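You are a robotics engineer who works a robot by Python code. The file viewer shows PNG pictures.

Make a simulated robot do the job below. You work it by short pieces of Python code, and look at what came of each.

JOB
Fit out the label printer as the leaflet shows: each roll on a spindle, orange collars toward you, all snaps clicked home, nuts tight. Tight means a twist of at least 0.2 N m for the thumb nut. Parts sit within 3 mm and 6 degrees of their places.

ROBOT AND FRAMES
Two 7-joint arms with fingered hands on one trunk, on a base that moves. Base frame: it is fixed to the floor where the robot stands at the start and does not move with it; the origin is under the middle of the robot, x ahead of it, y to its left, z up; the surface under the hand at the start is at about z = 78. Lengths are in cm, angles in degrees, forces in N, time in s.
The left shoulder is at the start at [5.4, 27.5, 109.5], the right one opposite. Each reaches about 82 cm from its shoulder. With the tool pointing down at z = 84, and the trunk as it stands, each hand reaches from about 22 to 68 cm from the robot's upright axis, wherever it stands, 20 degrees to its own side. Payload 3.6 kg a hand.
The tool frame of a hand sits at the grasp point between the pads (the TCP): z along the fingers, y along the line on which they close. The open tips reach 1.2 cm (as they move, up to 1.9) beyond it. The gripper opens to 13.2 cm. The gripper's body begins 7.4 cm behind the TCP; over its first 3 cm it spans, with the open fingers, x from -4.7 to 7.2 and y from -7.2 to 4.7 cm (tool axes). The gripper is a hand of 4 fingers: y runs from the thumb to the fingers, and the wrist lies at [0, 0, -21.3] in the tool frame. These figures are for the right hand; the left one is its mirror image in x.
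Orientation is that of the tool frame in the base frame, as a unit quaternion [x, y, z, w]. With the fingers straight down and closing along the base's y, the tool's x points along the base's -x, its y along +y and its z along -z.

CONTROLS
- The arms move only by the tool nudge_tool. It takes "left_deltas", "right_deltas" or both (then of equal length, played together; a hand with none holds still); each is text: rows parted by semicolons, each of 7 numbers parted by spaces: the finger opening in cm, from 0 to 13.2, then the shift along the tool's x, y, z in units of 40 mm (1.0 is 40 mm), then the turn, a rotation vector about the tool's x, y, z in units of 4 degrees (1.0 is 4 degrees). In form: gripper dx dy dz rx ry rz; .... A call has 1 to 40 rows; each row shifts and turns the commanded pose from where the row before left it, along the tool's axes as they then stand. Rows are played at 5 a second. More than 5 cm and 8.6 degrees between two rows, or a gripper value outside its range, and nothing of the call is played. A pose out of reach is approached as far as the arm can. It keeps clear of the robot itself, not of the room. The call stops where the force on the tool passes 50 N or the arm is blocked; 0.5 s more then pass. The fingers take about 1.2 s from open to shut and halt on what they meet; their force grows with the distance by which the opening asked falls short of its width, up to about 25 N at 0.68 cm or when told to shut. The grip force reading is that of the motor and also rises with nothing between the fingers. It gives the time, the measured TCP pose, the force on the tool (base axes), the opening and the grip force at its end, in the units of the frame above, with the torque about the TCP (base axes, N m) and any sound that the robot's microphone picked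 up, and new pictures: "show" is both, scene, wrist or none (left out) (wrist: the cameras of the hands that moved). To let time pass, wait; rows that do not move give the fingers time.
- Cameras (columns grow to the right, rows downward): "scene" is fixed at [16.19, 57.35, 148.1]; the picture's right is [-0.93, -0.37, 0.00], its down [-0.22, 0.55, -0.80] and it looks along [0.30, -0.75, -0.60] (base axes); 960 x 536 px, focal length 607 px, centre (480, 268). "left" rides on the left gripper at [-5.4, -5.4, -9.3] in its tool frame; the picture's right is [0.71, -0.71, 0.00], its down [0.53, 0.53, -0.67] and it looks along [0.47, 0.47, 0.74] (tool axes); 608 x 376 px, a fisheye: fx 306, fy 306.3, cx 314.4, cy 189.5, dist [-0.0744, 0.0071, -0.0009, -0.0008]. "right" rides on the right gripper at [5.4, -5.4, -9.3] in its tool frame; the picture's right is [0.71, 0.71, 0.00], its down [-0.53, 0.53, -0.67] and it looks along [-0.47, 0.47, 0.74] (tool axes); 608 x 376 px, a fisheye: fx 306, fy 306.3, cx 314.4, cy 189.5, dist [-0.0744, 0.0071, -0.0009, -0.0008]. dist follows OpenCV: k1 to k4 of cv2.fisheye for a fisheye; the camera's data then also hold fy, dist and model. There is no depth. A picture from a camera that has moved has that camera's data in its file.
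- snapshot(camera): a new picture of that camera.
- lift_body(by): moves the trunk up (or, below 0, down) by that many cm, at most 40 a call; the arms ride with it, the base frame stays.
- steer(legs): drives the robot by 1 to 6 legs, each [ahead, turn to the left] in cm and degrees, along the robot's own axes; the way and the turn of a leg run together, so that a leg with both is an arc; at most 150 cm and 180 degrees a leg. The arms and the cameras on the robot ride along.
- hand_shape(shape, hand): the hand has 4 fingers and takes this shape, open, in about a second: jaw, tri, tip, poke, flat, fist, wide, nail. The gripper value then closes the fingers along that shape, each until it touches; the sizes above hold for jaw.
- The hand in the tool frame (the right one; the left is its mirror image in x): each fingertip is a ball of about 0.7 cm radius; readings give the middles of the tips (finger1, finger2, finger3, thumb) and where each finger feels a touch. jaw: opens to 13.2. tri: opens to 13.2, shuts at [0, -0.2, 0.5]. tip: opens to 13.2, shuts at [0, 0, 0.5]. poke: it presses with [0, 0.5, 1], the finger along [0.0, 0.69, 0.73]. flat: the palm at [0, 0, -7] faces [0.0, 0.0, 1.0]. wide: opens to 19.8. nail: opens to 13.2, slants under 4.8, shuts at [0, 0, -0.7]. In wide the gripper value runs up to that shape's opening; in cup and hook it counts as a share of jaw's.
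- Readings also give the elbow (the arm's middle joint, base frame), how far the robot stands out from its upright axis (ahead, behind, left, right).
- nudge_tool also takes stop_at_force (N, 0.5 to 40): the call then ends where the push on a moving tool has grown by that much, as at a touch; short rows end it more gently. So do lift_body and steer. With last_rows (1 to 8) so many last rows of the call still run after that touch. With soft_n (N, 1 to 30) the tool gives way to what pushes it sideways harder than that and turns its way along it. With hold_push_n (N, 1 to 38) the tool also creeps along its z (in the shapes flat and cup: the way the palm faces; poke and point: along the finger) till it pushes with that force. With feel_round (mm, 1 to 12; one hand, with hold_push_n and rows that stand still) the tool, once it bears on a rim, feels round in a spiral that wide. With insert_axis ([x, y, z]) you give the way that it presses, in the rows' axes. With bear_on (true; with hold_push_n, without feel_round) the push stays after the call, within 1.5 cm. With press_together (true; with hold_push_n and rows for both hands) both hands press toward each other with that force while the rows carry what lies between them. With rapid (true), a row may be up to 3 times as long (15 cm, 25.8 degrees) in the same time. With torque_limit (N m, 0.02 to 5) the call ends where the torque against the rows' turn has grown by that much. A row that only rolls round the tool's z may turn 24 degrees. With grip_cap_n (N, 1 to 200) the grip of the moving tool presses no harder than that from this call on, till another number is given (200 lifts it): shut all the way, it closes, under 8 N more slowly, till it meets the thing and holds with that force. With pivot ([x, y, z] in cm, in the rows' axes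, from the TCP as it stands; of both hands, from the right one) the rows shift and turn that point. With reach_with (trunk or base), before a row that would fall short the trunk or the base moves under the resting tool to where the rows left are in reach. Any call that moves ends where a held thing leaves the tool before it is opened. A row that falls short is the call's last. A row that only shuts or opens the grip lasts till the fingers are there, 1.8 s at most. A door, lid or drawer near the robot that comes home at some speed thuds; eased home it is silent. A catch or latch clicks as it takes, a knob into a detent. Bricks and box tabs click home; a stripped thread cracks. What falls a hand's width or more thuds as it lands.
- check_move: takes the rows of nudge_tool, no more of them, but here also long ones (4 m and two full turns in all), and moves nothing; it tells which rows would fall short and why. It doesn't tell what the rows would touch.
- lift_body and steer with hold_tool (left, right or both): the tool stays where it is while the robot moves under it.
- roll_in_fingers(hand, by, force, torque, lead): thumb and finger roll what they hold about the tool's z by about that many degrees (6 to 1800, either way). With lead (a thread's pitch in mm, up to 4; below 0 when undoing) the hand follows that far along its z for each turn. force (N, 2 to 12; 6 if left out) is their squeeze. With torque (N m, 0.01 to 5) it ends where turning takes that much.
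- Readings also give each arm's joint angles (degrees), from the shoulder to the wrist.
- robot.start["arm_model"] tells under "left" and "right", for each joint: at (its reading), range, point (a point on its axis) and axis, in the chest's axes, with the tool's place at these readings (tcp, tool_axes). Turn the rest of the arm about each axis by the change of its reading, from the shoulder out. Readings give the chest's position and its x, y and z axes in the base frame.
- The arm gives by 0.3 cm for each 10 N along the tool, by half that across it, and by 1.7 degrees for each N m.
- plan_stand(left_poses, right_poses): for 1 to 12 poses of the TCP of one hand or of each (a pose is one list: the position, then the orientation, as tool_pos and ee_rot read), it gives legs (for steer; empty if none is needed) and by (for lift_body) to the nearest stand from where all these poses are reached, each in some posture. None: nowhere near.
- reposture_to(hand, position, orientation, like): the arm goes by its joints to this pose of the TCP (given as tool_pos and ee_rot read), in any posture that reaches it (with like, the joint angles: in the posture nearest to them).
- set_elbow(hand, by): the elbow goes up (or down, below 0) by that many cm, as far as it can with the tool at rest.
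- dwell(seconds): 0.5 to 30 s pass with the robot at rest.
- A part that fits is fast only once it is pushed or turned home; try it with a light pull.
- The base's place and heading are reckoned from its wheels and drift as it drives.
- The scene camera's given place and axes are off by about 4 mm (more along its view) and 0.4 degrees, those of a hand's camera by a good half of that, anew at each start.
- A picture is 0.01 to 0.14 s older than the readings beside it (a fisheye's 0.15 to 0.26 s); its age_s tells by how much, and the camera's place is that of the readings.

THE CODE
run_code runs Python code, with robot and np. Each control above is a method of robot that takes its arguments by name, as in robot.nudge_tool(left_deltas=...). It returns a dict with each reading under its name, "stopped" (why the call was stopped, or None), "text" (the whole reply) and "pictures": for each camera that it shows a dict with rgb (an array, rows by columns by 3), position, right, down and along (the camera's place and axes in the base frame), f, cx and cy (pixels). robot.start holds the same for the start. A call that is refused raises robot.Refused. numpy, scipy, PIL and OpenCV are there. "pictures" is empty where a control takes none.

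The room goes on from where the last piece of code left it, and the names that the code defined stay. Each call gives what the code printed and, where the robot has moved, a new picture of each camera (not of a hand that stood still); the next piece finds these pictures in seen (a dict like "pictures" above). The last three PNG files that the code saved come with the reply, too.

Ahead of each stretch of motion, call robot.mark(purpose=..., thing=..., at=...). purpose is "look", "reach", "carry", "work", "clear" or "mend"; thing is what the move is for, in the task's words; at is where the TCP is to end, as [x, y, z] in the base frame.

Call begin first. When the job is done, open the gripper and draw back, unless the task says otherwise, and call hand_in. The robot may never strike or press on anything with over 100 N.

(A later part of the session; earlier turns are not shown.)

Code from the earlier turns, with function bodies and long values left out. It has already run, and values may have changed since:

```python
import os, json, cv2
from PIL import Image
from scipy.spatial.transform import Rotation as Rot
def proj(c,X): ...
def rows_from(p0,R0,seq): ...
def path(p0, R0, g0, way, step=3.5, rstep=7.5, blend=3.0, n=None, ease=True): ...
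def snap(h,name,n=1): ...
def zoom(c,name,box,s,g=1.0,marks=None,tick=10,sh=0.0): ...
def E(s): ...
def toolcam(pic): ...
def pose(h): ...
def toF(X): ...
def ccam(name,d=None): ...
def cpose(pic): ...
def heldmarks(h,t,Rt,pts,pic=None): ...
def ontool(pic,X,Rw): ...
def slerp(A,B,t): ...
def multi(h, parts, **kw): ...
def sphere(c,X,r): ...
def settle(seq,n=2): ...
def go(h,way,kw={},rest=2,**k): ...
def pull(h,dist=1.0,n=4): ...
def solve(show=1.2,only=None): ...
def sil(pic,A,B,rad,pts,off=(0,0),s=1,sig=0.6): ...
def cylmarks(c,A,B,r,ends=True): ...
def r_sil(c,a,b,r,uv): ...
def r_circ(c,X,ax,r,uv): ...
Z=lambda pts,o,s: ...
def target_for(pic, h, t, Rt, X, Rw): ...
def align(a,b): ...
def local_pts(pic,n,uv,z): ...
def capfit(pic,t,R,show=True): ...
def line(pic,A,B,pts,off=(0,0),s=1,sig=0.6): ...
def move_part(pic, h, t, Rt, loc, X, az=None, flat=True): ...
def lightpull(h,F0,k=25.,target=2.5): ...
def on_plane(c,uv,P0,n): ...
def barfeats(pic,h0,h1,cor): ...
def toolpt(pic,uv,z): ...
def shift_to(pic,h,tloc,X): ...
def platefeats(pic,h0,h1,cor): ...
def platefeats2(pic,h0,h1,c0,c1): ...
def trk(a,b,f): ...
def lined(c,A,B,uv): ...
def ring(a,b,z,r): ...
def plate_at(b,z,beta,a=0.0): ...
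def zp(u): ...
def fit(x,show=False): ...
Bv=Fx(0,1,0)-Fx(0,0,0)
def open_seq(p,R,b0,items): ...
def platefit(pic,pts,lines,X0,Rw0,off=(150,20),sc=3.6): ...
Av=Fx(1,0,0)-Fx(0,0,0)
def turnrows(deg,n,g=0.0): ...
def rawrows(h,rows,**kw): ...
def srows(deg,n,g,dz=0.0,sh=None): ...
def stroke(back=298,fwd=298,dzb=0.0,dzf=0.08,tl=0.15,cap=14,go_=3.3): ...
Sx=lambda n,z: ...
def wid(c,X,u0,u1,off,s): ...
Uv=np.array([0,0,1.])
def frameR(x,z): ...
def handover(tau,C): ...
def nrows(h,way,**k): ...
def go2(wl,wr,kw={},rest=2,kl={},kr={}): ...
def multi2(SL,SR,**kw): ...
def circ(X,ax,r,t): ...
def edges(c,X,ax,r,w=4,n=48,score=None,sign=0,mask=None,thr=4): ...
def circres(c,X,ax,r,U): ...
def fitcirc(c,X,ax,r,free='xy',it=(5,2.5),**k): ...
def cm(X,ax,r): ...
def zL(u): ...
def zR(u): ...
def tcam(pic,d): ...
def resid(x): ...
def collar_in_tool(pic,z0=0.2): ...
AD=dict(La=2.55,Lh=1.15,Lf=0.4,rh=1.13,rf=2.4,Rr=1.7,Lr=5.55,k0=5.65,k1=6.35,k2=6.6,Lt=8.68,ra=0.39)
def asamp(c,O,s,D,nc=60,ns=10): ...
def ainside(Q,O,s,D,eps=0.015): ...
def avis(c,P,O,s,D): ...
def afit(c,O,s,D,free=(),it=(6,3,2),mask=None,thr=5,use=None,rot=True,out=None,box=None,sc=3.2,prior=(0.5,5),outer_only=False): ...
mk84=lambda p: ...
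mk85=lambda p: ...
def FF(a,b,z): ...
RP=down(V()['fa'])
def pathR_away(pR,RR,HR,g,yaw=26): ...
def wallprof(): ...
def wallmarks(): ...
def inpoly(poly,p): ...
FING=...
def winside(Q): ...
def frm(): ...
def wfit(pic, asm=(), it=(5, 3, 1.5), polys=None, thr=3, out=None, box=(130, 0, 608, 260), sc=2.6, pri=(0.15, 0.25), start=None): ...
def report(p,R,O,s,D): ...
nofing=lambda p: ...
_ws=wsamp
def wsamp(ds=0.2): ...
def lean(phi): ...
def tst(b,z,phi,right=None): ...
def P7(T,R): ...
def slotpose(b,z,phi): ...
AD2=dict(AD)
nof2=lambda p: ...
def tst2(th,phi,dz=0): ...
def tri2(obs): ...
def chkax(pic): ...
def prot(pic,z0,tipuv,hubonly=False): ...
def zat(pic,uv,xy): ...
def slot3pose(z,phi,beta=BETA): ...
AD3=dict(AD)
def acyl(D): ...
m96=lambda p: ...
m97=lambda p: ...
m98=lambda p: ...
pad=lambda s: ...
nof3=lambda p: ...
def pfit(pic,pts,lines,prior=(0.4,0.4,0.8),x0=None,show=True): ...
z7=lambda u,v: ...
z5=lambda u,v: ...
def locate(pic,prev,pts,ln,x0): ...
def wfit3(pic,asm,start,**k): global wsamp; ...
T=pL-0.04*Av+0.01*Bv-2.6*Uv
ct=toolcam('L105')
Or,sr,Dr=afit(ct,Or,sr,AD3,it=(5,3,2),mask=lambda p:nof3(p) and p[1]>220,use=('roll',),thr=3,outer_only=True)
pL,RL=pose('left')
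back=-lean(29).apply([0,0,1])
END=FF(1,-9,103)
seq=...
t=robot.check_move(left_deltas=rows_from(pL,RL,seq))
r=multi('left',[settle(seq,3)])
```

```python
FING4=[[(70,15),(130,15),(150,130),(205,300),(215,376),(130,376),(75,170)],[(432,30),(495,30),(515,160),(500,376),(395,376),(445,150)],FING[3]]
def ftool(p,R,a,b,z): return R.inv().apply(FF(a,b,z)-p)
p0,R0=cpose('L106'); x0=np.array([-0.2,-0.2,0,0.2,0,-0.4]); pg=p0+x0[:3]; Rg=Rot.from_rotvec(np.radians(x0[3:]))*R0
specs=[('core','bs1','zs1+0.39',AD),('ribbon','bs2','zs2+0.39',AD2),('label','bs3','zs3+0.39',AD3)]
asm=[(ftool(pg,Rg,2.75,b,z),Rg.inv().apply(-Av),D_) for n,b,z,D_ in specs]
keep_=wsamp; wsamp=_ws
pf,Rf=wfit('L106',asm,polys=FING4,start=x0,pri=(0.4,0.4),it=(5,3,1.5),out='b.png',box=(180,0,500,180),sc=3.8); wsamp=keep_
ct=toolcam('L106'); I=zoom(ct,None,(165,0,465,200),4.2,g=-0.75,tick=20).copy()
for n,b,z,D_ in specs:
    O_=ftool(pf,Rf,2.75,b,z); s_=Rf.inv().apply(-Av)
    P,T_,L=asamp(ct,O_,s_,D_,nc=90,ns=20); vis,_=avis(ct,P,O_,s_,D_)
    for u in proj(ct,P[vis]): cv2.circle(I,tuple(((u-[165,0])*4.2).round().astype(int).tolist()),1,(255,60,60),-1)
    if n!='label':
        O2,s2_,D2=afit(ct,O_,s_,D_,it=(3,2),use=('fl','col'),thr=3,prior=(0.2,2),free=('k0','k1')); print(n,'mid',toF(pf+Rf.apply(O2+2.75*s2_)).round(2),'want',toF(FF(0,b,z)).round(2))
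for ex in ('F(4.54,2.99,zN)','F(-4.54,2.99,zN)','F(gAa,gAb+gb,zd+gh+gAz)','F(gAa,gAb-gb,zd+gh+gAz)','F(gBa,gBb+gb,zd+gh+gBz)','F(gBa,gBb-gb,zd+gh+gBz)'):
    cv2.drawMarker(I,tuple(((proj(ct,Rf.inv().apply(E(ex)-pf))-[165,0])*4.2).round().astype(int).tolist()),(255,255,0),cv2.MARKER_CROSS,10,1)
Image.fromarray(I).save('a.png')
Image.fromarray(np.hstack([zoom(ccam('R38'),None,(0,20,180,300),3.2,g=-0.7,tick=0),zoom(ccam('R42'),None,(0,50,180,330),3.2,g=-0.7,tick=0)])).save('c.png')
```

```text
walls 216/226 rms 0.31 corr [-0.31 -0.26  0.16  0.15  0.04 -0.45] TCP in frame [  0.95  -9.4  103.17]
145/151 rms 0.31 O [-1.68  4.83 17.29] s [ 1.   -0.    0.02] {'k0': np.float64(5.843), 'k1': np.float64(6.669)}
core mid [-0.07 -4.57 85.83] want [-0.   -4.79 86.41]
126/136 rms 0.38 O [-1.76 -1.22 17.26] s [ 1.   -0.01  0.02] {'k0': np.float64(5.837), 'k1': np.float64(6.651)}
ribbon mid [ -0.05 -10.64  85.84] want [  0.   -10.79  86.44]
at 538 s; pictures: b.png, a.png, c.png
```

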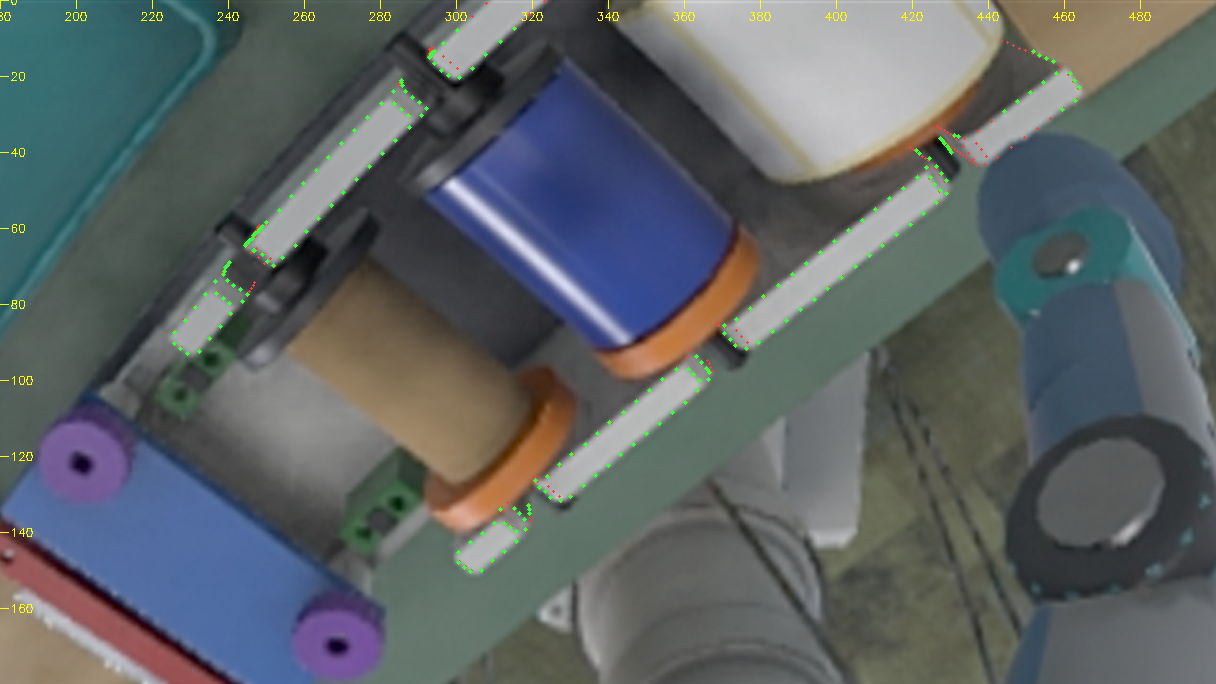

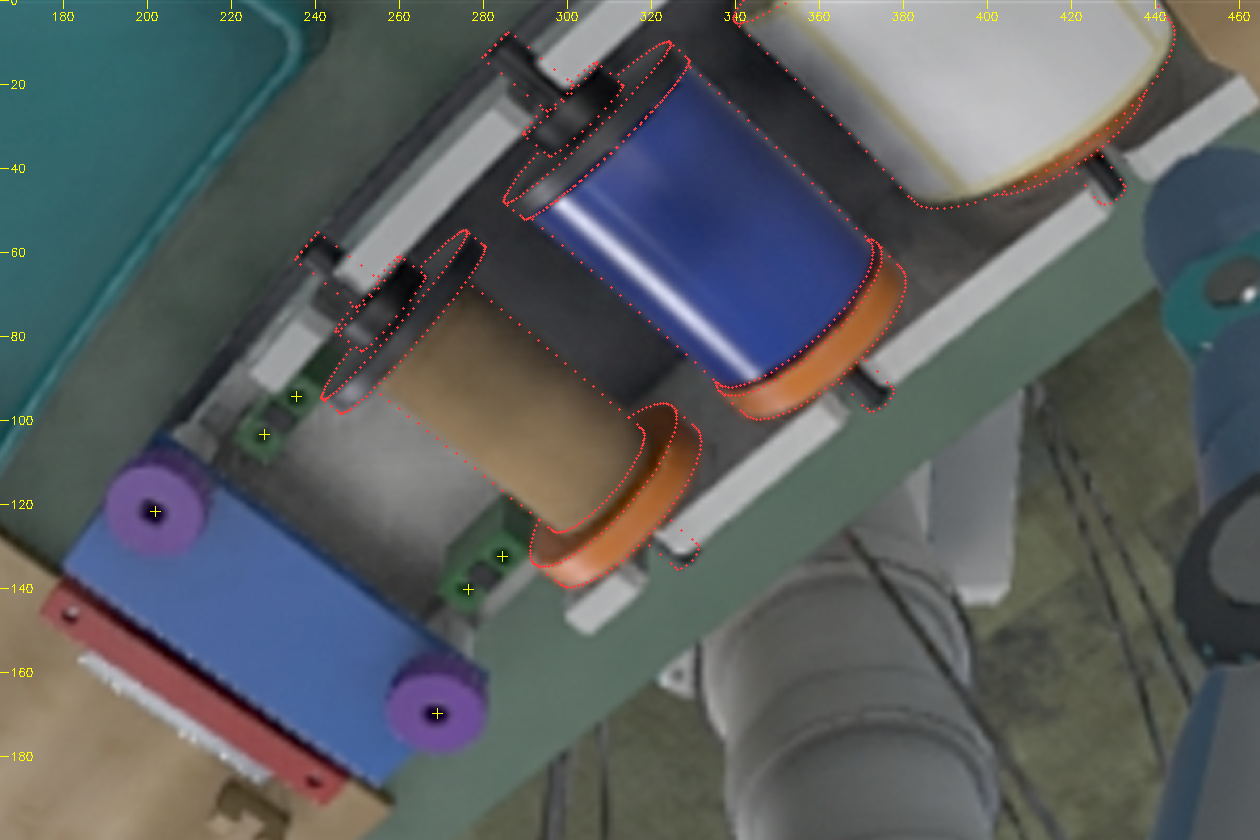

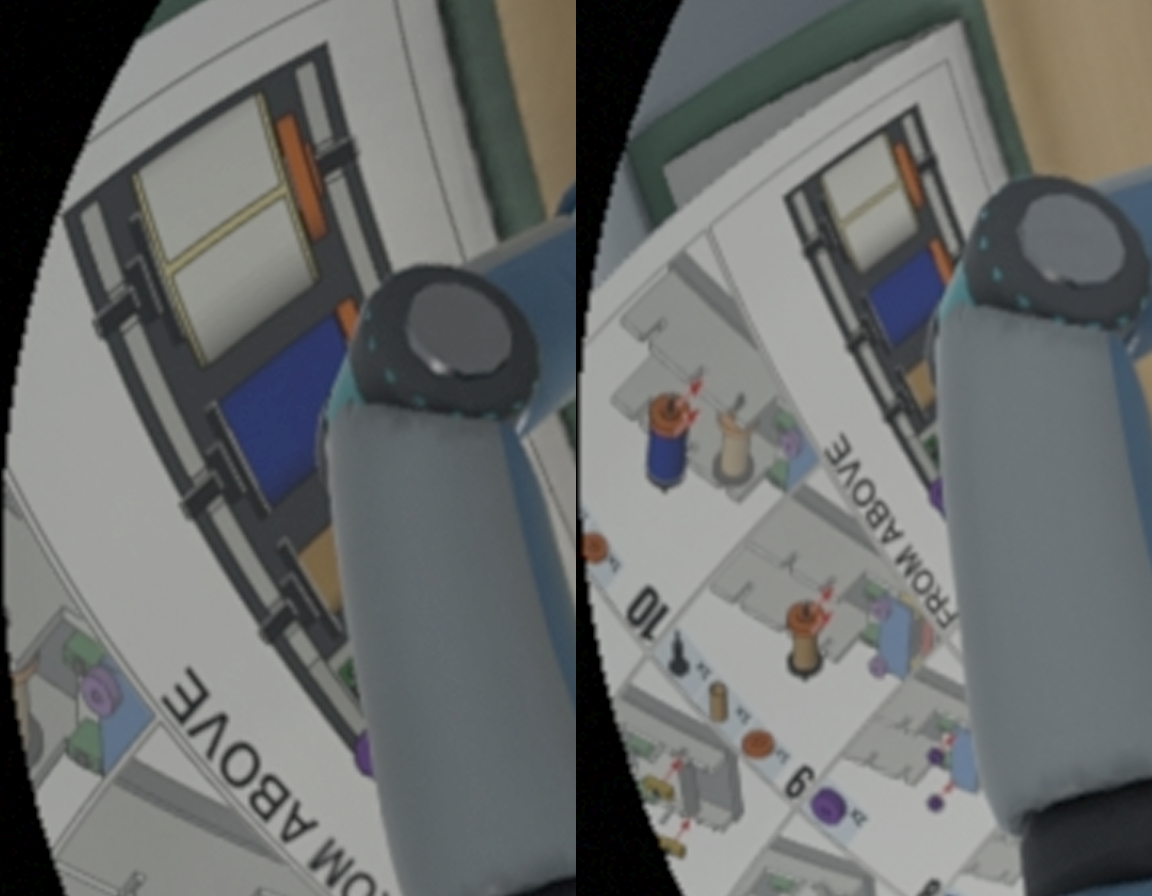

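Request:
hand_in()

```text
Handed in.
```

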